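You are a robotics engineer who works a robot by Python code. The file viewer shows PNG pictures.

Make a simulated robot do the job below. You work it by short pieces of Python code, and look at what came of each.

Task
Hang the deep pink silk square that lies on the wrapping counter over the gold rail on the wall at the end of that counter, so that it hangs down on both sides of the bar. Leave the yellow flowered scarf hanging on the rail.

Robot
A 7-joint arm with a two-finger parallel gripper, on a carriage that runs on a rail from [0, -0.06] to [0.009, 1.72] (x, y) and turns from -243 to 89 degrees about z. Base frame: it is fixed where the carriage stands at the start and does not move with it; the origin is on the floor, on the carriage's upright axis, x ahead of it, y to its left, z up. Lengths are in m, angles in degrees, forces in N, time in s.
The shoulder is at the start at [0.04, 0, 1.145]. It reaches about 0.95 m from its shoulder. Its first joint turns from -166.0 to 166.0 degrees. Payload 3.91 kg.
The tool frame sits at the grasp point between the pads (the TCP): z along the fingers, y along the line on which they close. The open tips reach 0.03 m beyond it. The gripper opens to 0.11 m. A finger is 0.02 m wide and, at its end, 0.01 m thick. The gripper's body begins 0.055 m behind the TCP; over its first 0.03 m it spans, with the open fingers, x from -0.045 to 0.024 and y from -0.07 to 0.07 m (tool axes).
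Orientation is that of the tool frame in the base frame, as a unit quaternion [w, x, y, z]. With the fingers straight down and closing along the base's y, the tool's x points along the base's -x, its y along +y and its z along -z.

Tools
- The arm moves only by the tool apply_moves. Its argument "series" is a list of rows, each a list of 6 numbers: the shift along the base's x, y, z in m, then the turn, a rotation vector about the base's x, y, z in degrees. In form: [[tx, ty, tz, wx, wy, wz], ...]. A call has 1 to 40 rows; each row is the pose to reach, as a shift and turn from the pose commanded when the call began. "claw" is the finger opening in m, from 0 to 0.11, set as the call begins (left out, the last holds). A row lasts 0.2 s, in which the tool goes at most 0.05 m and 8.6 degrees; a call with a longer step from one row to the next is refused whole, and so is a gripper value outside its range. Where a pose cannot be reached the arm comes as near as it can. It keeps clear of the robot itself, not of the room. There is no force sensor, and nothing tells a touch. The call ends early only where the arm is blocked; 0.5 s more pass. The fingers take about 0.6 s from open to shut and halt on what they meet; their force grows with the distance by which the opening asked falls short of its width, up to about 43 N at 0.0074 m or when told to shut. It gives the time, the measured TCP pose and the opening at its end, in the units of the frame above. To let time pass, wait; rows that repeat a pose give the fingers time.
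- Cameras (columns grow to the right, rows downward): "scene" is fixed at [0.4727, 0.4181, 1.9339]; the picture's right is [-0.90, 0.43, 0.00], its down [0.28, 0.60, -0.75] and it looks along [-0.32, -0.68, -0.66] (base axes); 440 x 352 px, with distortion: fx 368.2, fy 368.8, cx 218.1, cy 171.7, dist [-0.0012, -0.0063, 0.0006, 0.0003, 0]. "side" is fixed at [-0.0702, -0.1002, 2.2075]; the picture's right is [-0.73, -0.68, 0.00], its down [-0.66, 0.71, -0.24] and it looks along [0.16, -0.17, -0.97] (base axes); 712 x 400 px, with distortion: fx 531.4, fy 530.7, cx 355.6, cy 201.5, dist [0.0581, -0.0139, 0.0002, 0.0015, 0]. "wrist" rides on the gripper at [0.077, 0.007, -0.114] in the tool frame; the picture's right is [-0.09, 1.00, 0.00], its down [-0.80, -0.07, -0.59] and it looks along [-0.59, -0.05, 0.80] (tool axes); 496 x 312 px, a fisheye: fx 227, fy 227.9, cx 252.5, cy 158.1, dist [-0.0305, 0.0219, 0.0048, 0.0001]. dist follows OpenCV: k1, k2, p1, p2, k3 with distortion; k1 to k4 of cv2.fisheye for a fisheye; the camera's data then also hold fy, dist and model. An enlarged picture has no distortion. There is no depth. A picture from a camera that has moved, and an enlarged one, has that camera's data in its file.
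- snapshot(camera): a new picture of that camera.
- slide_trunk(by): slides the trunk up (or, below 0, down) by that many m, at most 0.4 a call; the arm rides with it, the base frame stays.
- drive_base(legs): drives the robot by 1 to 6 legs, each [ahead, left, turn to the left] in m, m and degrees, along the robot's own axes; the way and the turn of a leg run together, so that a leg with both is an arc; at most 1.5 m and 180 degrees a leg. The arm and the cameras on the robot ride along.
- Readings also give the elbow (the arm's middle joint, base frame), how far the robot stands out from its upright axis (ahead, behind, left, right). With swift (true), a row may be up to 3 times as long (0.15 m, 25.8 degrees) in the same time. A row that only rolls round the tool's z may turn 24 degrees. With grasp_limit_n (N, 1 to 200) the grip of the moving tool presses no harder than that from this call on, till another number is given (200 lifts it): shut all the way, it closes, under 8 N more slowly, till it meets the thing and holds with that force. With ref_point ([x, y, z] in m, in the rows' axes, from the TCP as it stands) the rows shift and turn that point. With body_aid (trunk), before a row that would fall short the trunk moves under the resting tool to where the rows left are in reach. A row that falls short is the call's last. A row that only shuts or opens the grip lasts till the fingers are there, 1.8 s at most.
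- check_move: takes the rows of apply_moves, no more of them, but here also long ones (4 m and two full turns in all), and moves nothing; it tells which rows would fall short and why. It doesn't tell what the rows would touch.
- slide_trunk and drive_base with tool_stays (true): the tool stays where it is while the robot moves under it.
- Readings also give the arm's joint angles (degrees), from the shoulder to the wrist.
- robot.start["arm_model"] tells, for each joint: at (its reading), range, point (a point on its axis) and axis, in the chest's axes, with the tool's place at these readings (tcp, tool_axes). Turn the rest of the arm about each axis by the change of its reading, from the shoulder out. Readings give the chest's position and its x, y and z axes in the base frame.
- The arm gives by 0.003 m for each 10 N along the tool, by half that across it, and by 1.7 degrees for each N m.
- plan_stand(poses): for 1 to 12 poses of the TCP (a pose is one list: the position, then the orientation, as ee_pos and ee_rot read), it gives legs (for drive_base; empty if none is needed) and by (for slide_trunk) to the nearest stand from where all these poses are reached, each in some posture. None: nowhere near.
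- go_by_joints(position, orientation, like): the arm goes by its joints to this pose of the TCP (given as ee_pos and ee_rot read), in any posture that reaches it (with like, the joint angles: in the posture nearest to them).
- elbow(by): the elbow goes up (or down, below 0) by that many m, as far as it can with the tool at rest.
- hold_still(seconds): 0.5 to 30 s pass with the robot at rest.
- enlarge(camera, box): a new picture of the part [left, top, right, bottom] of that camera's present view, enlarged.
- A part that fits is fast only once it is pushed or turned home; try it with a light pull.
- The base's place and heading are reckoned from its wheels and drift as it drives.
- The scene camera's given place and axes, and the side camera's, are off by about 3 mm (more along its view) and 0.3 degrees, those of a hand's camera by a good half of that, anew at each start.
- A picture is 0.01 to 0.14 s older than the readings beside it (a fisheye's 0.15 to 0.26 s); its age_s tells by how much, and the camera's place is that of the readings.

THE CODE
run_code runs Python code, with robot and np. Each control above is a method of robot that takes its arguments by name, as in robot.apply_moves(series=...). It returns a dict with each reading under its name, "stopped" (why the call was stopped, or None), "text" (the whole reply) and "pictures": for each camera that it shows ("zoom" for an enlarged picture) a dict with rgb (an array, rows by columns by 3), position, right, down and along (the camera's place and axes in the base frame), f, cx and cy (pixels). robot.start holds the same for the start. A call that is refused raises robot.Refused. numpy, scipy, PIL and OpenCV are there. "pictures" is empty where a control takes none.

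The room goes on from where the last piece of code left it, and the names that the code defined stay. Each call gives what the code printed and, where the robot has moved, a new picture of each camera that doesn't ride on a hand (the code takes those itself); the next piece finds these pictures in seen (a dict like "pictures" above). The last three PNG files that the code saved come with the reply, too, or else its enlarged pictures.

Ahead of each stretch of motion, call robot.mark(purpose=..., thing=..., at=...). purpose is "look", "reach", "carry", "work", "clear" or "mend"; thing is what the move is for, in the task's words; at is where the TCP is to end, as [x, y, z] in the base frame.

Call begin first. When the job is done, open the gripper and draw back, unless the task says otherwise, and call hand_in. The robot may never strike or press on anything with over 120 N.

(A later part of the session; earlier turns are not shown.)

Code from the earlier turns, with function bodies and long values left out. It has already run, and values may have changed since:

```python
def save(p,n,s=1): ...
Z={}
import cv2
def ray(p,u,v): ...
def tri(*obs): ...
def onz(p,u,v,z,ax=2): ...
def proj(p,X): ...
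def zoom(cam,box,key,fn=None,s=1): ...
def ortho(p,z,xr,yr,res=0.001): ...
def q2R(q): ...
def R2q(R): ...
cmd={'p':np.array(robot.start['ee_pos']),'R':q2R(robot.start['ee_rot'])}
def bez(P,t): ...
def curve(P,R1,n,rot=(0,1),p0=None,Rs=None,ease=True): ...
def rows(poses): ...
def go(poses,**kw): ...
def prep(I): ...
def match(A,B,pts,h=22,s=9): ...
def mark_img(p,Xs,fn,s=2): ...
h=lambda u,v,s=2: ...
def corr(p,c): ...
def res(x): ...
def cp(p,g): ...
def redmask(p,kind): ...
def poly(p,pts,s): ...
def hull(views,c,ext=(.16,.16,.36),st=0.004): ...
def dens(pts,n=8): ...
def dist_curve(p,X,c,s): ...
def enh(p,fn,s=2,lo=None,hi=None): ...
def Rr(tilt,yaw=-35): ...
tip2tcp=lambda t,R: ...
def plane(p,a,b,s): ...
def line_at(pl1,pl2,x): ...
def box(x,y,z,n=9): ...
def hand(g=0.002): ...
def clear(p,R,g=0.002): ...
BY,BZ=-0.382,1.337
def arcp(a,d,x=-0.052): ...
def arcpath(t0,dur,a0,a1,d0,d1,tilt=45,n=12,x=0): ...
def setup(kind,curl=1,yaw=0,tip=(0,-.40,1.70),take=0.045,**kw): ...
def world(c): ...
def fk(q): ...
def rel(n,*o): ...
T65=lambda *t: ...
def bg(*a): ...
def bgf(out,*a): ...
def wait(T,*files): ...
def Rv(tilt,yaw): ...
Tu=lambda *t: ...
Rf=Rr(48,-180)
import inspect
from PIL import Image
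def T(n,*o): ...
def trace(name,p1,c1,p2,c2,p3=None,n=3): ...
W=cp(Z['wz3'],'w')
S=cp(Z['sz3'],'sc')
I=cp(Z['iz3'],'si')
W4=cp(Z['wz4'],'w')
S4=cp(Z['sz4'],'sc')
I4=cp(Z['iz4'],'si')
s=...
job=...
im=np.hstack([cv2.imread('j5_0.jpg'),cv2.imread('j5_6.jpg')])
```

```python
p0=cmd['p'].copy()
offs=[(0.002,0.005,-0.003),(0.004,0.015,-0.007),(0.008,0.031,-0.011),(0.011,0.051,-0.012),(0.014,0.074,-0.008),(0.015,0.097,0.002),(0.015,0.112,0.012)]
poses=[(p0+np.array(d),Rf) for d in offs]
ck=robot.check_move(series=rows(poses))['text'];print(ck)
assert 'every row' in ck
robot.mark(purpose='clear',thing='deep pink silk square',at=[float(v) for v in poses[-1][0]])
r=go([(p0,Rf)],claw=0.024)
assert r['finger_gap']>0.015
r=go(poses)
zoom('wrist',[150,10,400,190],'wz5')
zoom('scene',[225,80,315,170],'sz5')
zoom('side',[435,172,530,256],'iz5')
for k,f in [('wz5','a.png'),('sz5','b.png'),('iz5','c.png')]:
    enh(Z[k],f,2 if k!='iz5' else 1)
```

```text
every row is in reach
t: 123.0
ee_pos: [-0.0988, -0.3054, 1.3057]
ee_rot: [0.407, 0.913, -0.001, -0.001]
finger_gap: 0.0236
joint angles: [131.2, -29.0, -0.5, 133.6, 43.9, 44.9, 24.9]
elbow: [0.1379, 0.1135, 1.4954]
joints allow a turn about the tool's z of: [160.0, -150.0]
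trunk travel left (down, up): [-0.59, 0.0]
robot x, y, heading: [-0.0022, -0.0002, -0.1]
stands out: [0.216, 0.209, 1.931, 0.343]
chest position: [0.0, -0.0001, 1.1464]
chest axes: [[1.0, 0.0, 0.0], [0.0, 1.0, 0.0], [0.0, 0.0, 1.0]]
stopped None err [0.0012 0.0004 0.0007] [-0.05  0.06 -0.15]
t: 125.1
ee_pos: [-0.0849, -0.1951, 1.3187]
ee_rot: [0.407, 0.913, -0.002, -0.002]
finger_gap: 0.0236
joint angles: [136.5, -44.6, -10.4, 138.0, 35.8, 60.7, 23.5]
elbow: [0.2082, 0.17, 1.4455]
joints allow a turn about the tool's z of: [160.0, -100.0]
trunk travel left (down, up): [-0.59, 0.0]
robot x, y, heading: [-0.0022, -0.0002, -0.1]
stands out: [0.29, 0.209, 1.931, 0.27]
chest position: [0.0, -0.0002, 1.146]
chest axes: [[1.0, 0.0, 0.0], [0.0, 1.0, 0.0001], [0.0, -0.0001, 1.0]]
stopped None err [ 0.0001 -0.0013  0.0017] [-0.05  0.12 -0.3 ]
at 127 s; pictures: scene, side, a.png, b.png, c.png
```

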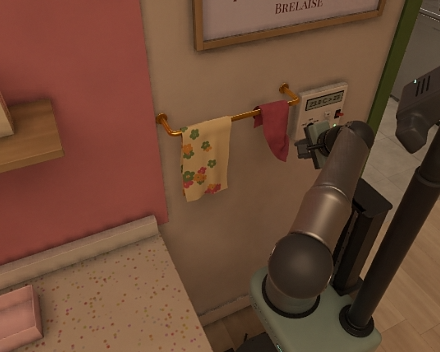

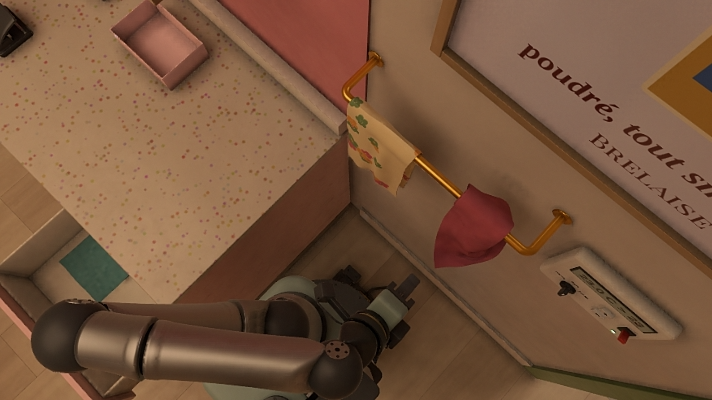

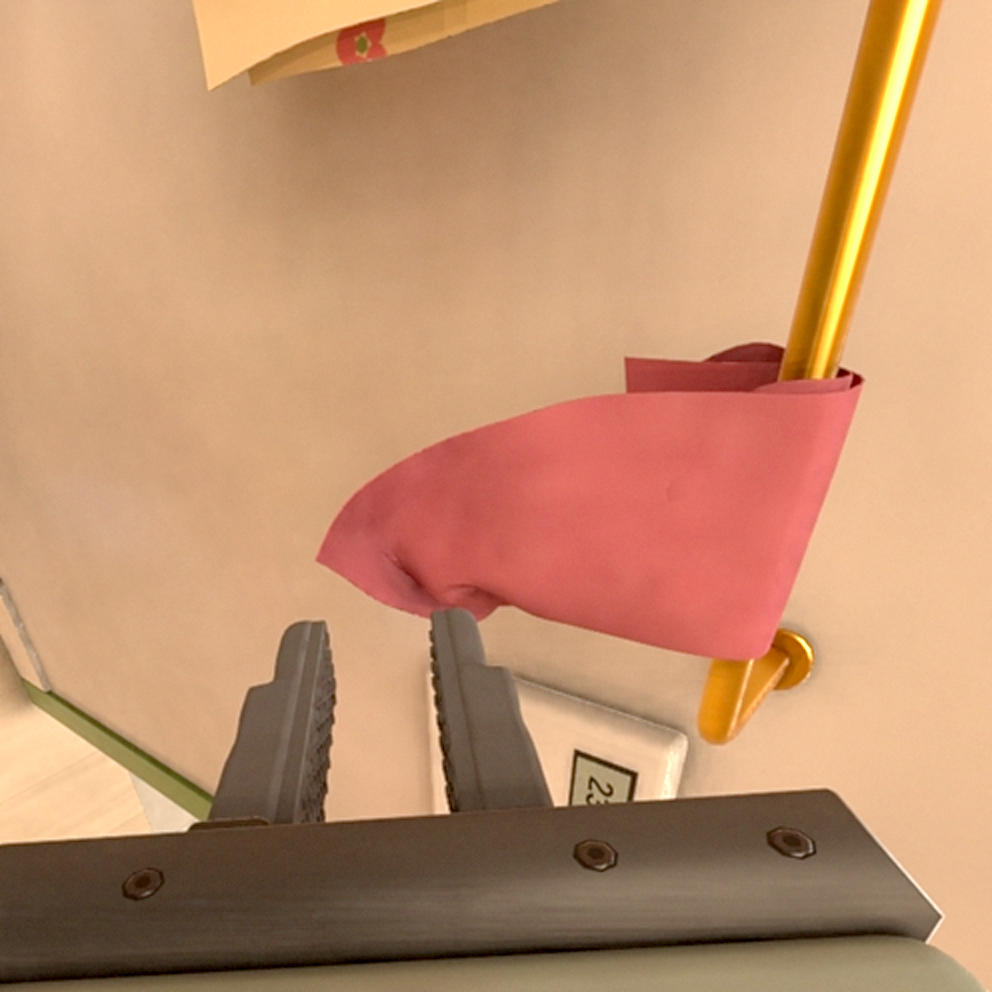

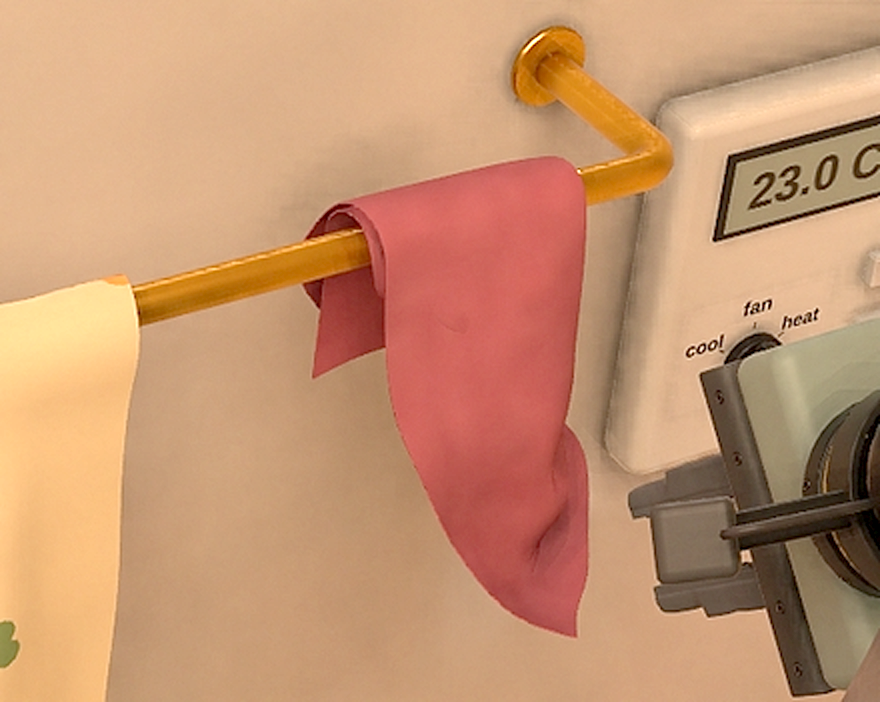

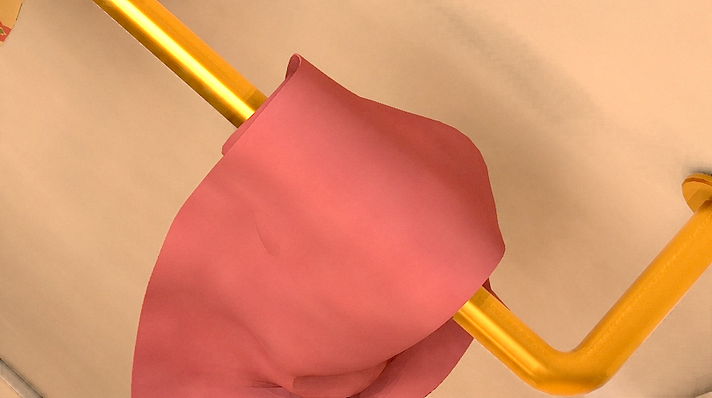

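```python
W=cp(Z['wz5'],'w');S=cp(Z['sz5'],'sc');I=cp(Z['iz5'],'si')
T('rear corner',(S,313,378),(W,625,358));T('front corner',(S,577,637),(W,317,559))
def redm(p):
    a=cv2.GaussianBlur(p['rgb'],(0,0),1.0).astype('f4');return (a[...,0]/(a[...,1]+1)>1.75)&(a[...,2]/(a[...,1]+1)>0.75)
def stat(k):
    m=redm(Z[k]);n,l,st,c=cv2.connectedComponentsWithStats(m.astype('u1'));i=1+np.argmax(st[1:,4]);return st[i],c[i].round(2)
print('t0',stat('sz5'),stat('wz5'))
robot.hold_still(seconds=1.0)
zoom('wrist',[150,10,400,190],'wz6');zoom('scene',[225,80,315,170],'sz6')
print('t1',stat('sz6'),stat('wz6'))
enh(Z['wz6'],'a.png',2);enh(Z['sz6'],'b.png',2)
```

```text
rear corner [-0.0457 -0.3991  1.2682] rel bar y,z [-0.017 -0.069] [0.0013, 0.0013]
front corner [-0.1003 -0.2793  1.2037] rel bar y,z [ 0.103 -0.133] [0.0024, 0.0024]
t0 (array([  157,    78,   137,   241, 20606], dtype=int32), array([241.08, 182.74])) (array([  158,   174,   273,   155, 26569], dtype=int32), array([306.78, 253.82]))
t1 (array([  157,    78,   137,   243, 20680], dtype=int32), array([240.27, 183.8 ])) (array([  157,   174,   275,   155, 26720], dtype=int32), array([307.04, 253.66]))
at 128 s; pictures: scene, side, a.png, b.png
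```

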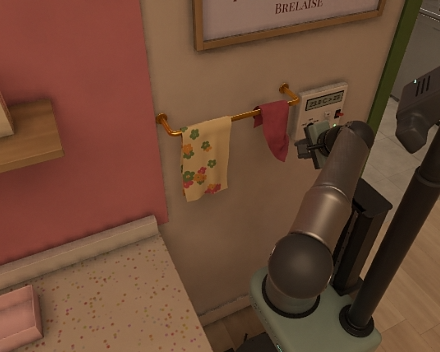

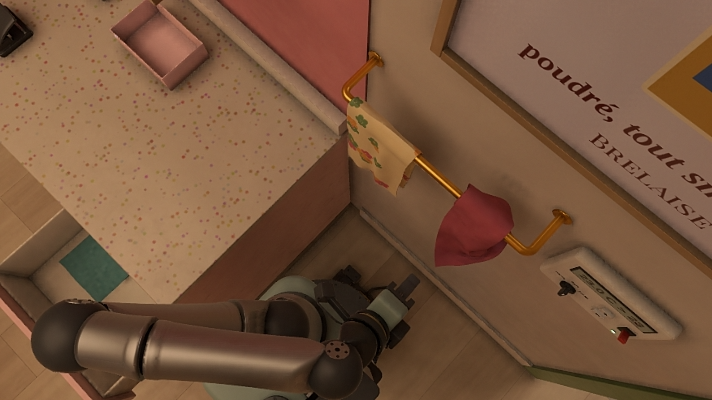

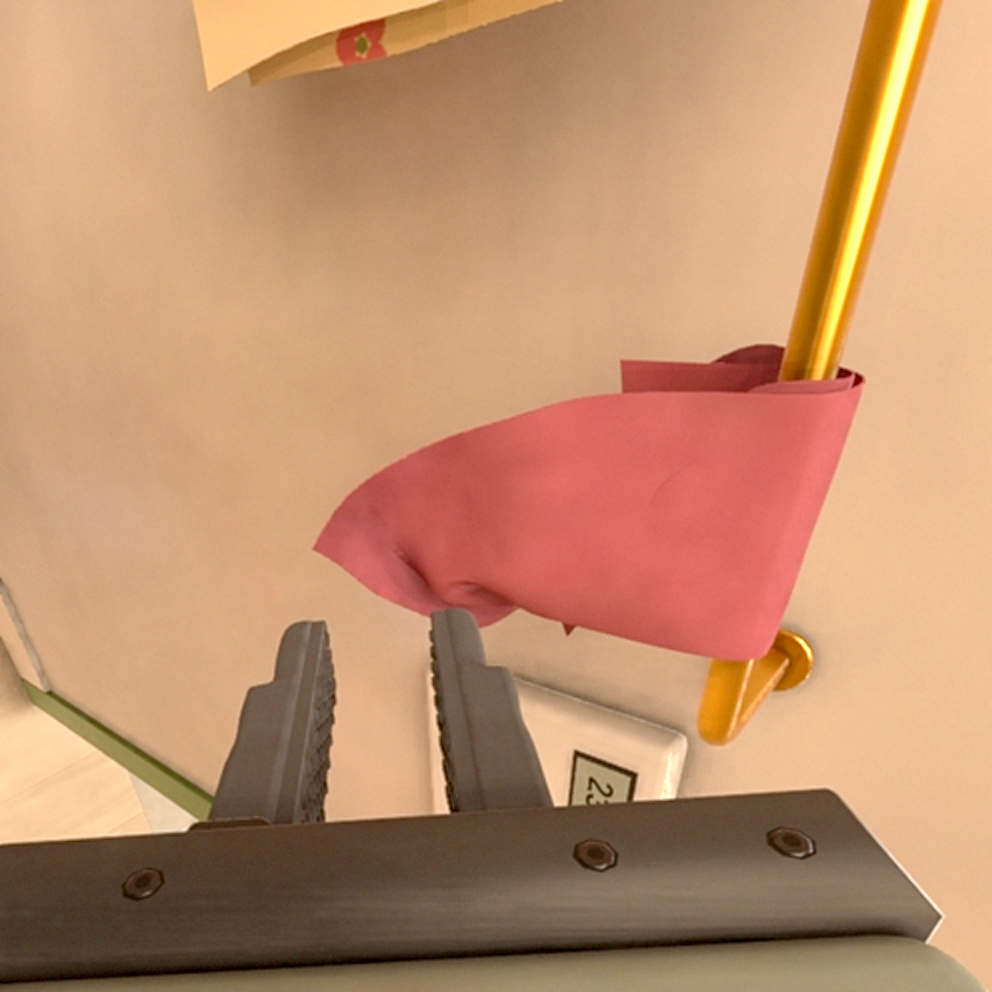

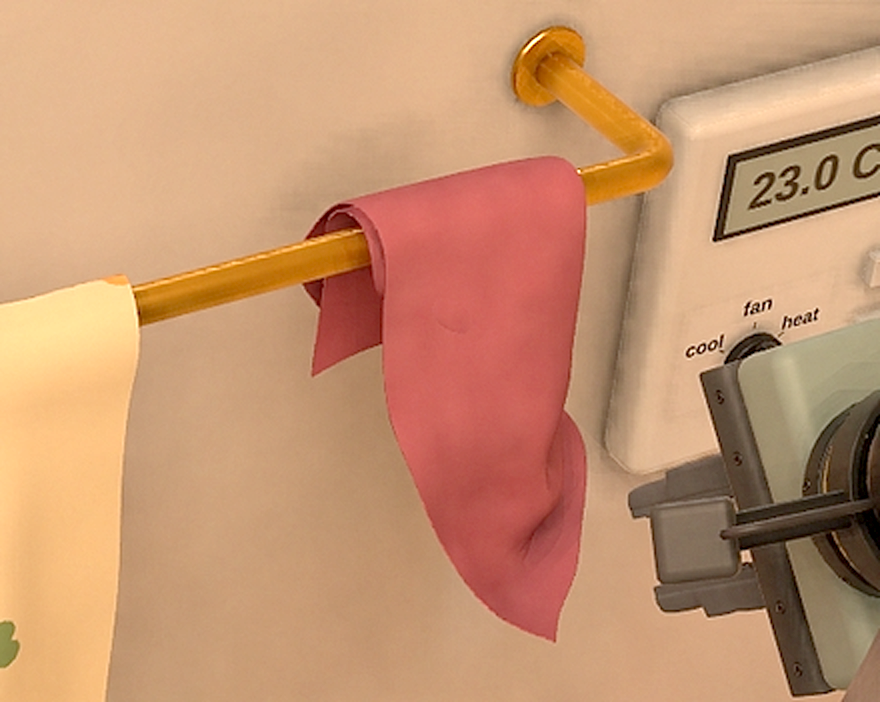

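```python
for i in range(3):
    robot.hold_still(seconds=1.5)
    zoom('wrist',[150,10,400,190],'wz7');zoom('scene',[225,80,315,170],'sz7')
    print(i,stat('sz7'),stat('wz7'))
zoom('side',[420,172,530,275],'iz7')
enh(Z['wz7'],'a.png',2);enh(Z['sz7'],'b.png',2);enh(Z['iz7'],'c.png',2)
```

```text
0 (array([  157,    78,   137,   243, 20817], dtype=int32), array([239.94, 183.63])) (array([  157,   175,   275,   154, 26598], dtype=int32), array([306.89, 253.83]))
1 (array([  162,    78,   132,   243, 19892], dtype=int32), array([243.04, 184.68])) (array([  158,   174,   274,   155, 26363], dtype=int32), array([307.  , 253.96]))
2 (array([  157,    78,   137,   242, 20733], dtype=int32), array([240.18, 183.72])) (array([  158,   175,   274,   154, 26712], dtype=int32), array([306.96, 253.66]))
at 132 s; pictures: scene, side, a.png, b.png, c.png
```

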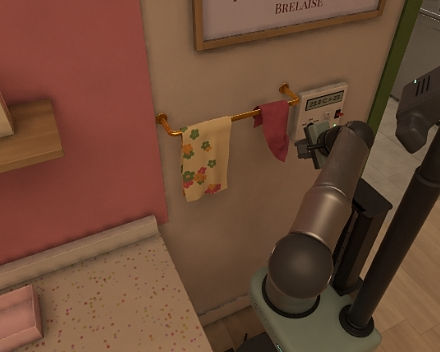

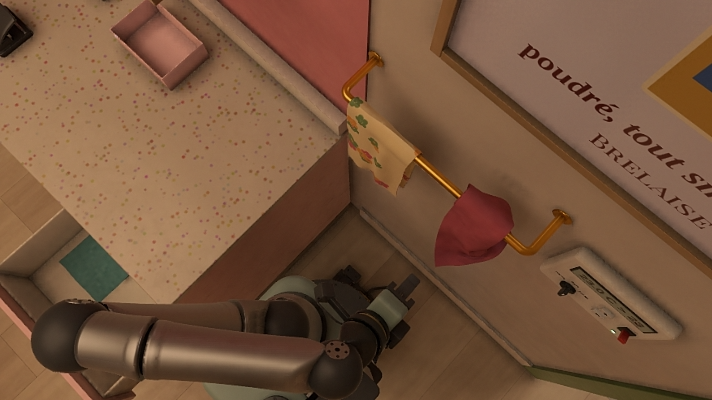

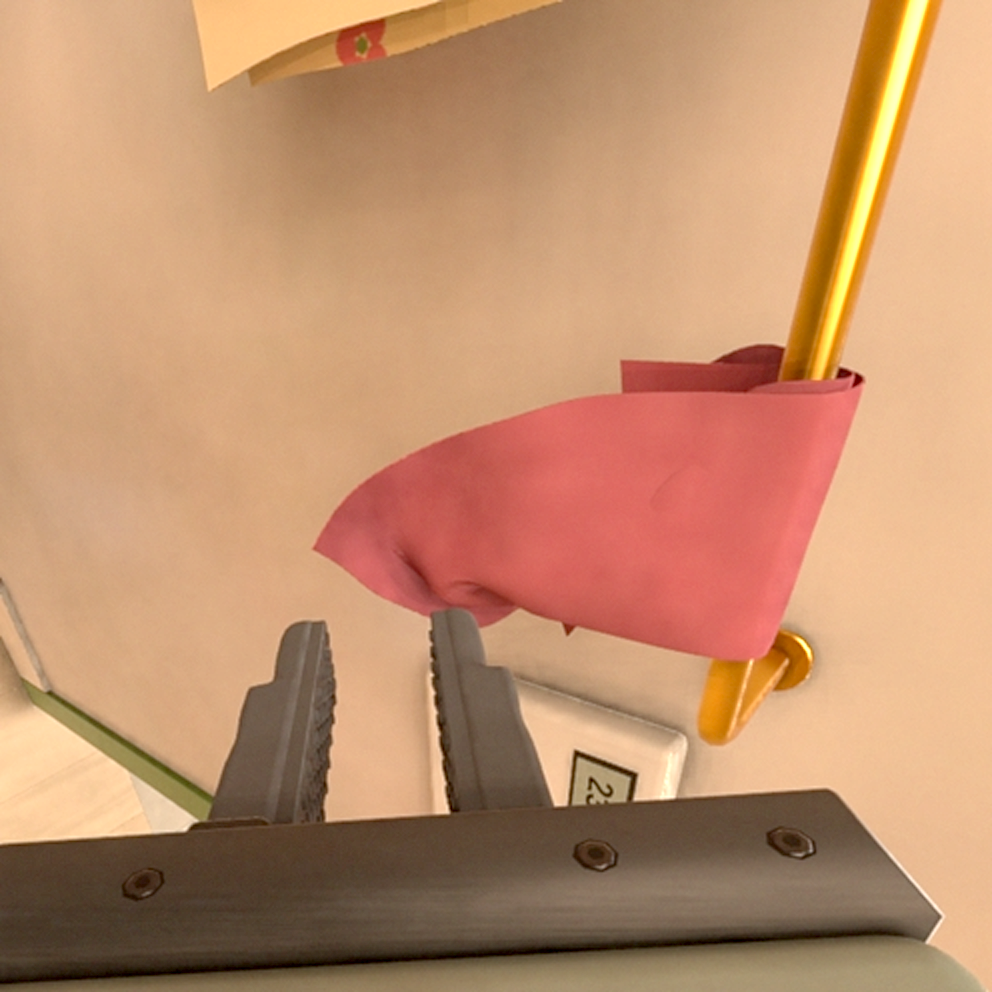

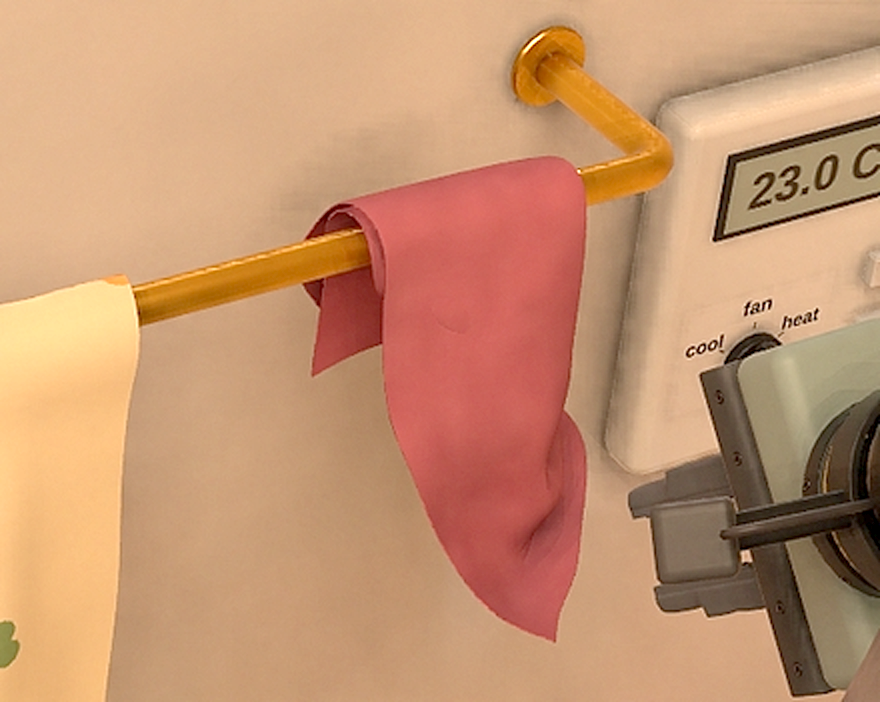

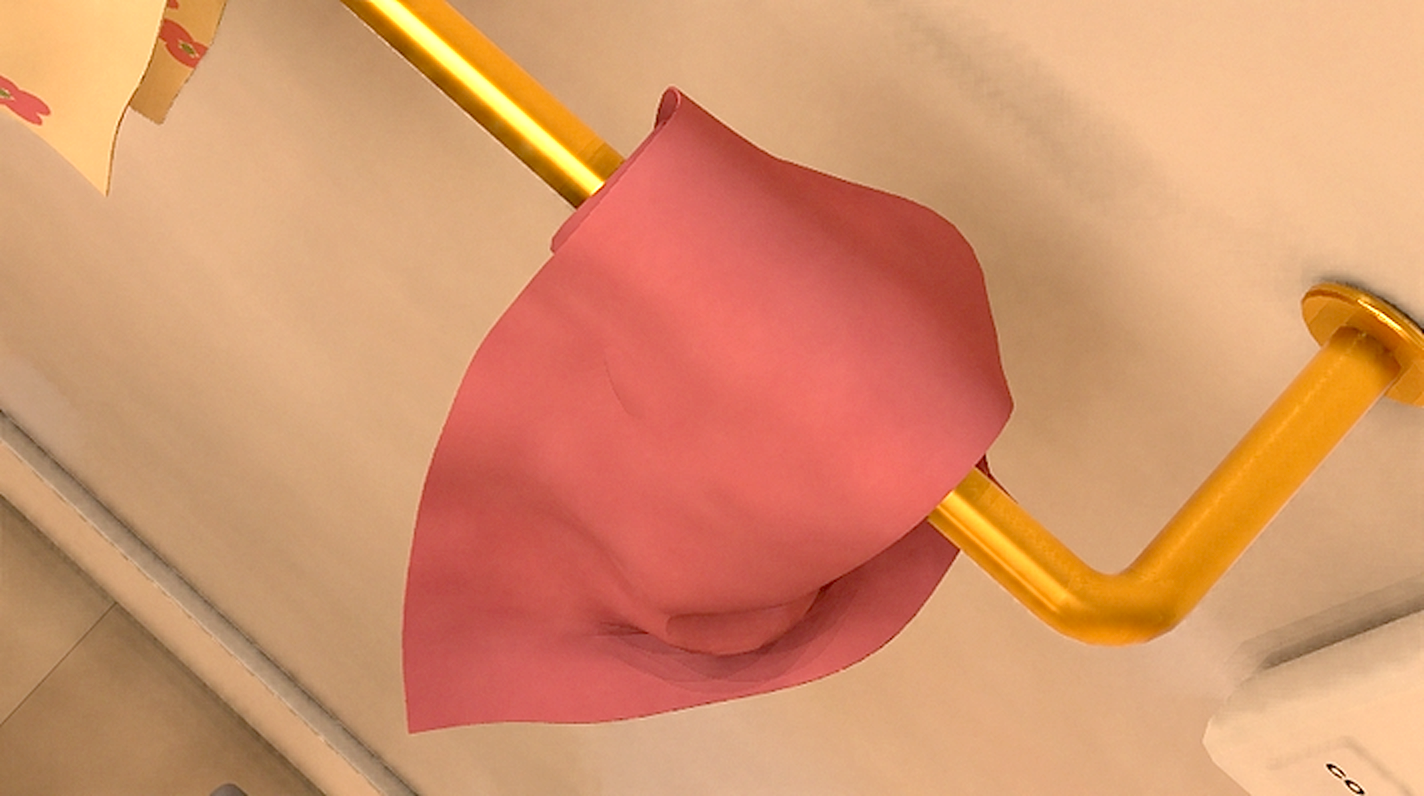

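```python
W=cp(Z['wz7'],'w');S=cp(Z['sz7'],'sc');I=cp(Z['iz7'],'si')
D=T('rear corner',(S,313,377),(W,621,360));A=T('front corner',(S,556,641),(W,314,548),(I,409,733))
Cn=T('small tip',(W,568,636),(I,1016,501))
for n,X in [('D',D),('A',A),('C',Cn)]: print(n,[(proj(p,X)*2).round() for p in (S,I,W)])
e1=trace('outer edge',I,[(409,733),(403,640),(425,490),(480,345),(555,250),(620,175),(660,128),(678,108),(675,88)],S,[(556,641),(490,605),(440,545),(400,460),(385,400),(383,300),(382,245),(368,215),(352,204),(330,210),(308,235)],W)
e2=trace('outer edge rear',S,[(352,204),(330,210),(308,235),(303,270),(308,292),(320,308)],W,[(864,380),(855,371),(840,368),(785,348),(765,344),(740,350),(715,362)],I)
e3=trace('rear hem',S,[(313,377),(350,360),(382,345)],W,[(621,360),(623,392),(626,450),(630,520)],I)
e4=trace('front hem',I,[(409,733),(500,722),(600,722),(750,697),(860,663),(920,610),(958,552)],S,[(556,641),(562,605),(577,565),(585,500),(585,450),(577,425),(565,410)],W)
```

```text
rear corner [-0.047  -0.4016  1.2661] rel bar y,z [-0.02  -0.071] [0.0007, 0.0007]
front corner [-0.0996 -0.2887  1.1936] rel bar y,z [ 0.093 -0.143] [0.0011, 0.0013, 0.0003]
small tip [-0.1718 -0.4133  1.2512] rel bar y,z [-0.031 -0.086] [0.0066, 0.0066]
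D [array([313., 375.]), array([600., 195.]), array([619., 358.])]
A [array([555., 638.]), array([409., 732.]), array([310., 548.])]
C [array([552., 317.]), array([1024.,  527.]), array([573., 624.])]
outer edge
   [409. 733.] (556, 641) [-0.1    0.093 -0.145] 0.0001 L 0 [308. 547.]
   [403. 640.] (506, 614) [-0.084  0.079 -0.135] 0.0006 L 0.023 [343. 501.]
   [425. 490.] (433, 531) [-0.063  0.054 -0.104] 0.0003 L 0.069 [441. 436.]
   [480. 345.] (388, 410) [-0.05   0.031 -0.056] 0.0 L 0.124 [591. 392.]
   [555. 250.] (382, 272) [-0.05   0.019 -0.   ] 0.0001 L 0.182 [781. 388.]
   [620. 175.] (363, 211) [-0.049  0.002  0.017] 0.0 L 0.209 [862. 379.]
   [660. 128.] (337, 208) [-0.048 -0.014  0.01 ] 0.0001 L 0.228 [849. 367.]
   [678. 108.] (324, 216) [-0.048 -0.023  0.001] 0.0001 L 0.24 [826. 362.]
   [675.  88.] (308, 235) [-0.045 -0.03  -0.01 ] 0.0006 L 0.254 [799. 348.]
outer edge rear
   [352. 204.] (862, 378) [-0.05  -0.007  0.015] 0.0001 L 0 [648. 150.]
   [330. 210.] (835, 366) [-0.049 -0.021  0.005] 0.0002 L 0.018 [679. 113.]
   [308. 235.] (794, 351) [-0.046 -0.031 -0.011] 0.0003 L 0.037 [681.  92.]
   [303. 270.] (750, 348) [-0.045 -0.03  -0.026] 0.0 L 0.053 [659. 108.]
   [308. 292.] (715, 362) [-0.049 -0.032 -0.039] 0.0004 L 0.068 [670. 130.]
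   [320. 308.] (715, 362) [-0.046 -0.016 -0.034] 0.0018 L 0.085 [618. 165.]
rear hem
   [313. 377.] (621, 360) [-0.047 -0.02  -0.071] 0.0007 L 0 [600. 195.]
   [350. 360.] (624, 402) [-0.062 -0.016 -0.066] 0.0001 L 0.016 [642. 241.]
   [382. 345.] (626, 440) [-0.076 -0.016 -0.062] 0.0002 L 0.032 [690. 281.]
front hem
   [409. 733.] (556, 638) [-0.1    0.094 -0.143] 0.0 L 0 [310. 548.]
   [500. 722.] (562, 608) [-0.114  0.076 -0.146] 0.0 L 0.024 [340. 566.]
   [600. 722.] (558, 632) [-0.135  0.05  -0.185] 0.0 L 0.075 [326. 574.]
   [750. 697.] (584, 511) [-0.155  0.03  -0.141] 0.0 L 0.137 [419. 614.]
   [860. 663.] (585, 450) [-0.168  0.008 -0.128] 0.0001 L 0.166 [464. 627.]
   [920. 610.] (567, 412) [-0.17  -0.01  -0.121] 0.0001 L 0.186 [495. 620.]
   [958. 552.] (565, 410) [-0.172 -0.025 -0.127] 0.0061 L 0.202 [500. 612.]
at 132 s; pictures: none, as the robot has not moved
```

```python
p0=cmd['p'].copy()
offs=[(0.001,0.005,0.005),(0.003,0.016,0.019),(0.006,0.028,0.038),(0.008,0.037,0.054),(0.009,0.04,0.06)]
poses=[(p0+np.array(d),Rf) for d in offs]
ck=robot.check_move(series=rows(poses))['text'];print(ck)
assert 'every row' in ck
robot.mark(purpose='clear',thing='deep pink silk square',at=[float(v) for v in poses[-1][0]])
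r=go(poses,claw=0.11)
robot.hold_still(seconds=12)
zoom('scene',[225,80,315,170],'sz8');zoom('side',[420,172,530,275],'iz8');zoom('scene',[150,70,360,220],'sw8')
print(stat('sz7'),stat('sz8'));print(stat('iz7'),stat('iz8'))
enh(Z['sz8'],'a.png',2);enh(Z['sw8'],'b.png',2)
st=robot.start['pictures']
Image.fromarray(np.hstack([cv2.resize(st['scene']['rgb'],(500,400)),st['side']['rgb']])).save('c.png')
```

```text
every row is in reach
t: 133.5
ee_pos: [-0.0756, -0.1547, 1.3771]
ee_rot: [0.407, 0.913, -0.001, -0.002]
finger_gap: 0.1093
joint angles: [138.2, -48.1, -12.7, 129.0, 31.7, 72.8, 28.5]
elbow: [0.2265, 0.1779, 1.4255]
joints allow a turn about the tool's z of: [160.0, -90.0]
trunk travel left (down, up): [-0.59, 0.0]
robot x, y, heading: [-0.0022, -0.0002, -0.1]
stands out: [0.308, 0.209, 1.931, 0.27]
chest position: [0.0, -0.0002, 1.1459]
chest axes: [[1.0, 0.0, 0.0], [0.0, 1.0, 0.0001], [0.0, -0.0001, 1.0]]
stopped None err [ 0.0004 -0.0009  0.0001] [-0.05  0.16 -0.2 ]
(array([  157,    78,   137,   242, 20733], dtype=int32), array([240.18, 183.72])) (array([  162,    78,   132,   243, 19837], dtype=int32), array([243.16, 184.69]))
(array([  201,    45,   303,   321, 61976], dtype=int32), array([342.84, 227.42])) (array([  201,    45,   303,   321, 61924], dtype=int32), array([342.83, 227.34]))
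at 145 s; pictures: scene, side, a.png, b.png, c.png
```

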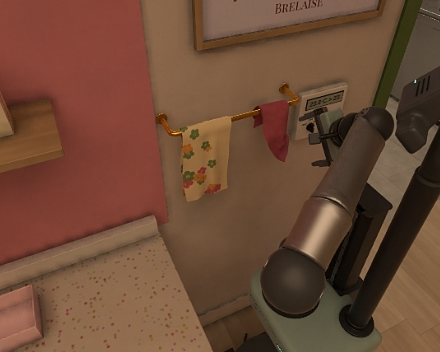

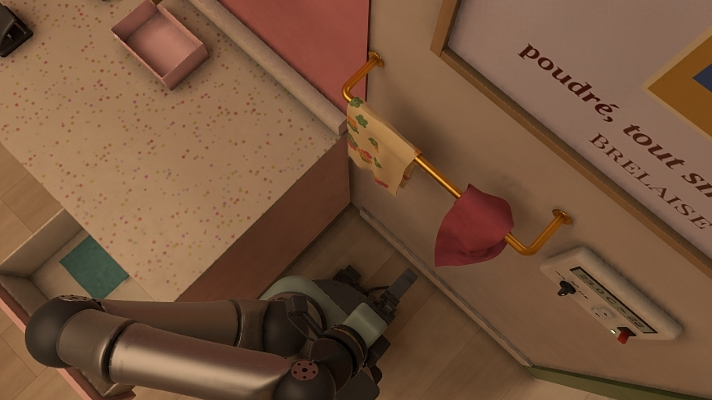

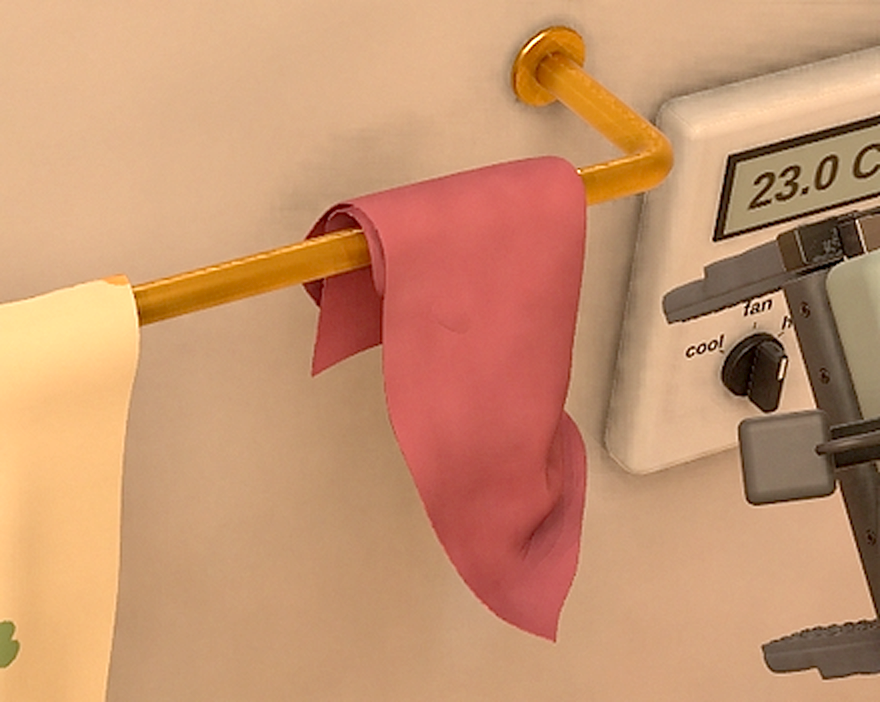

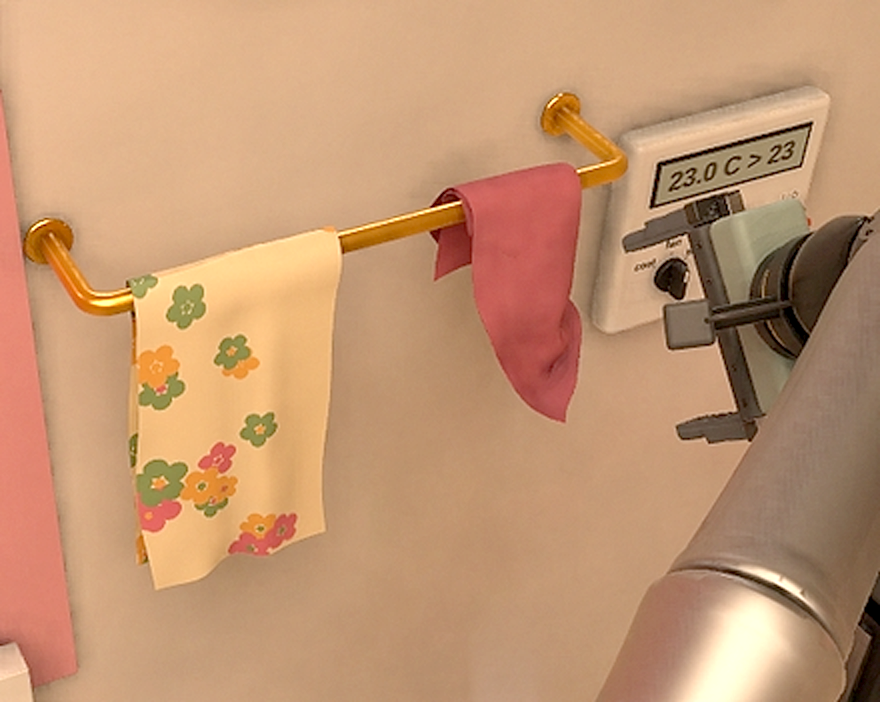

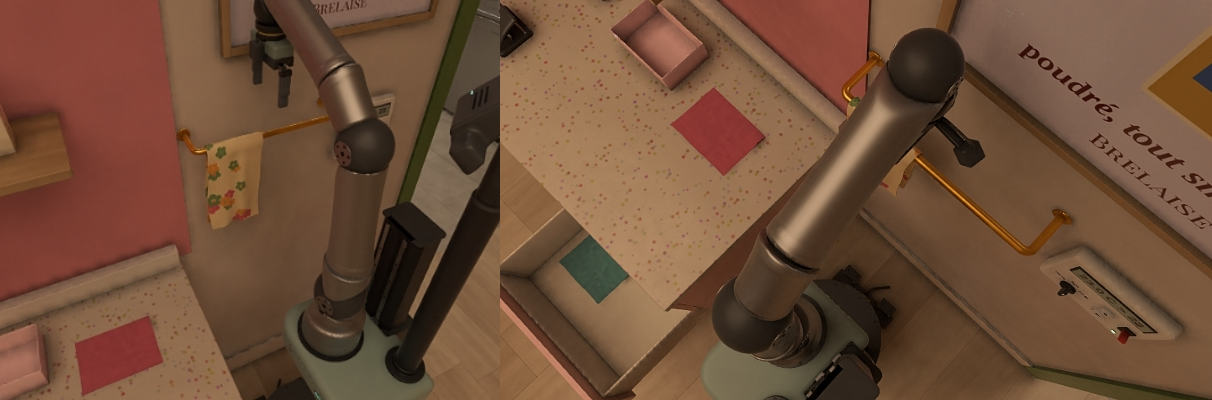

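Request:
hand_in()

```text
Handed in.
```

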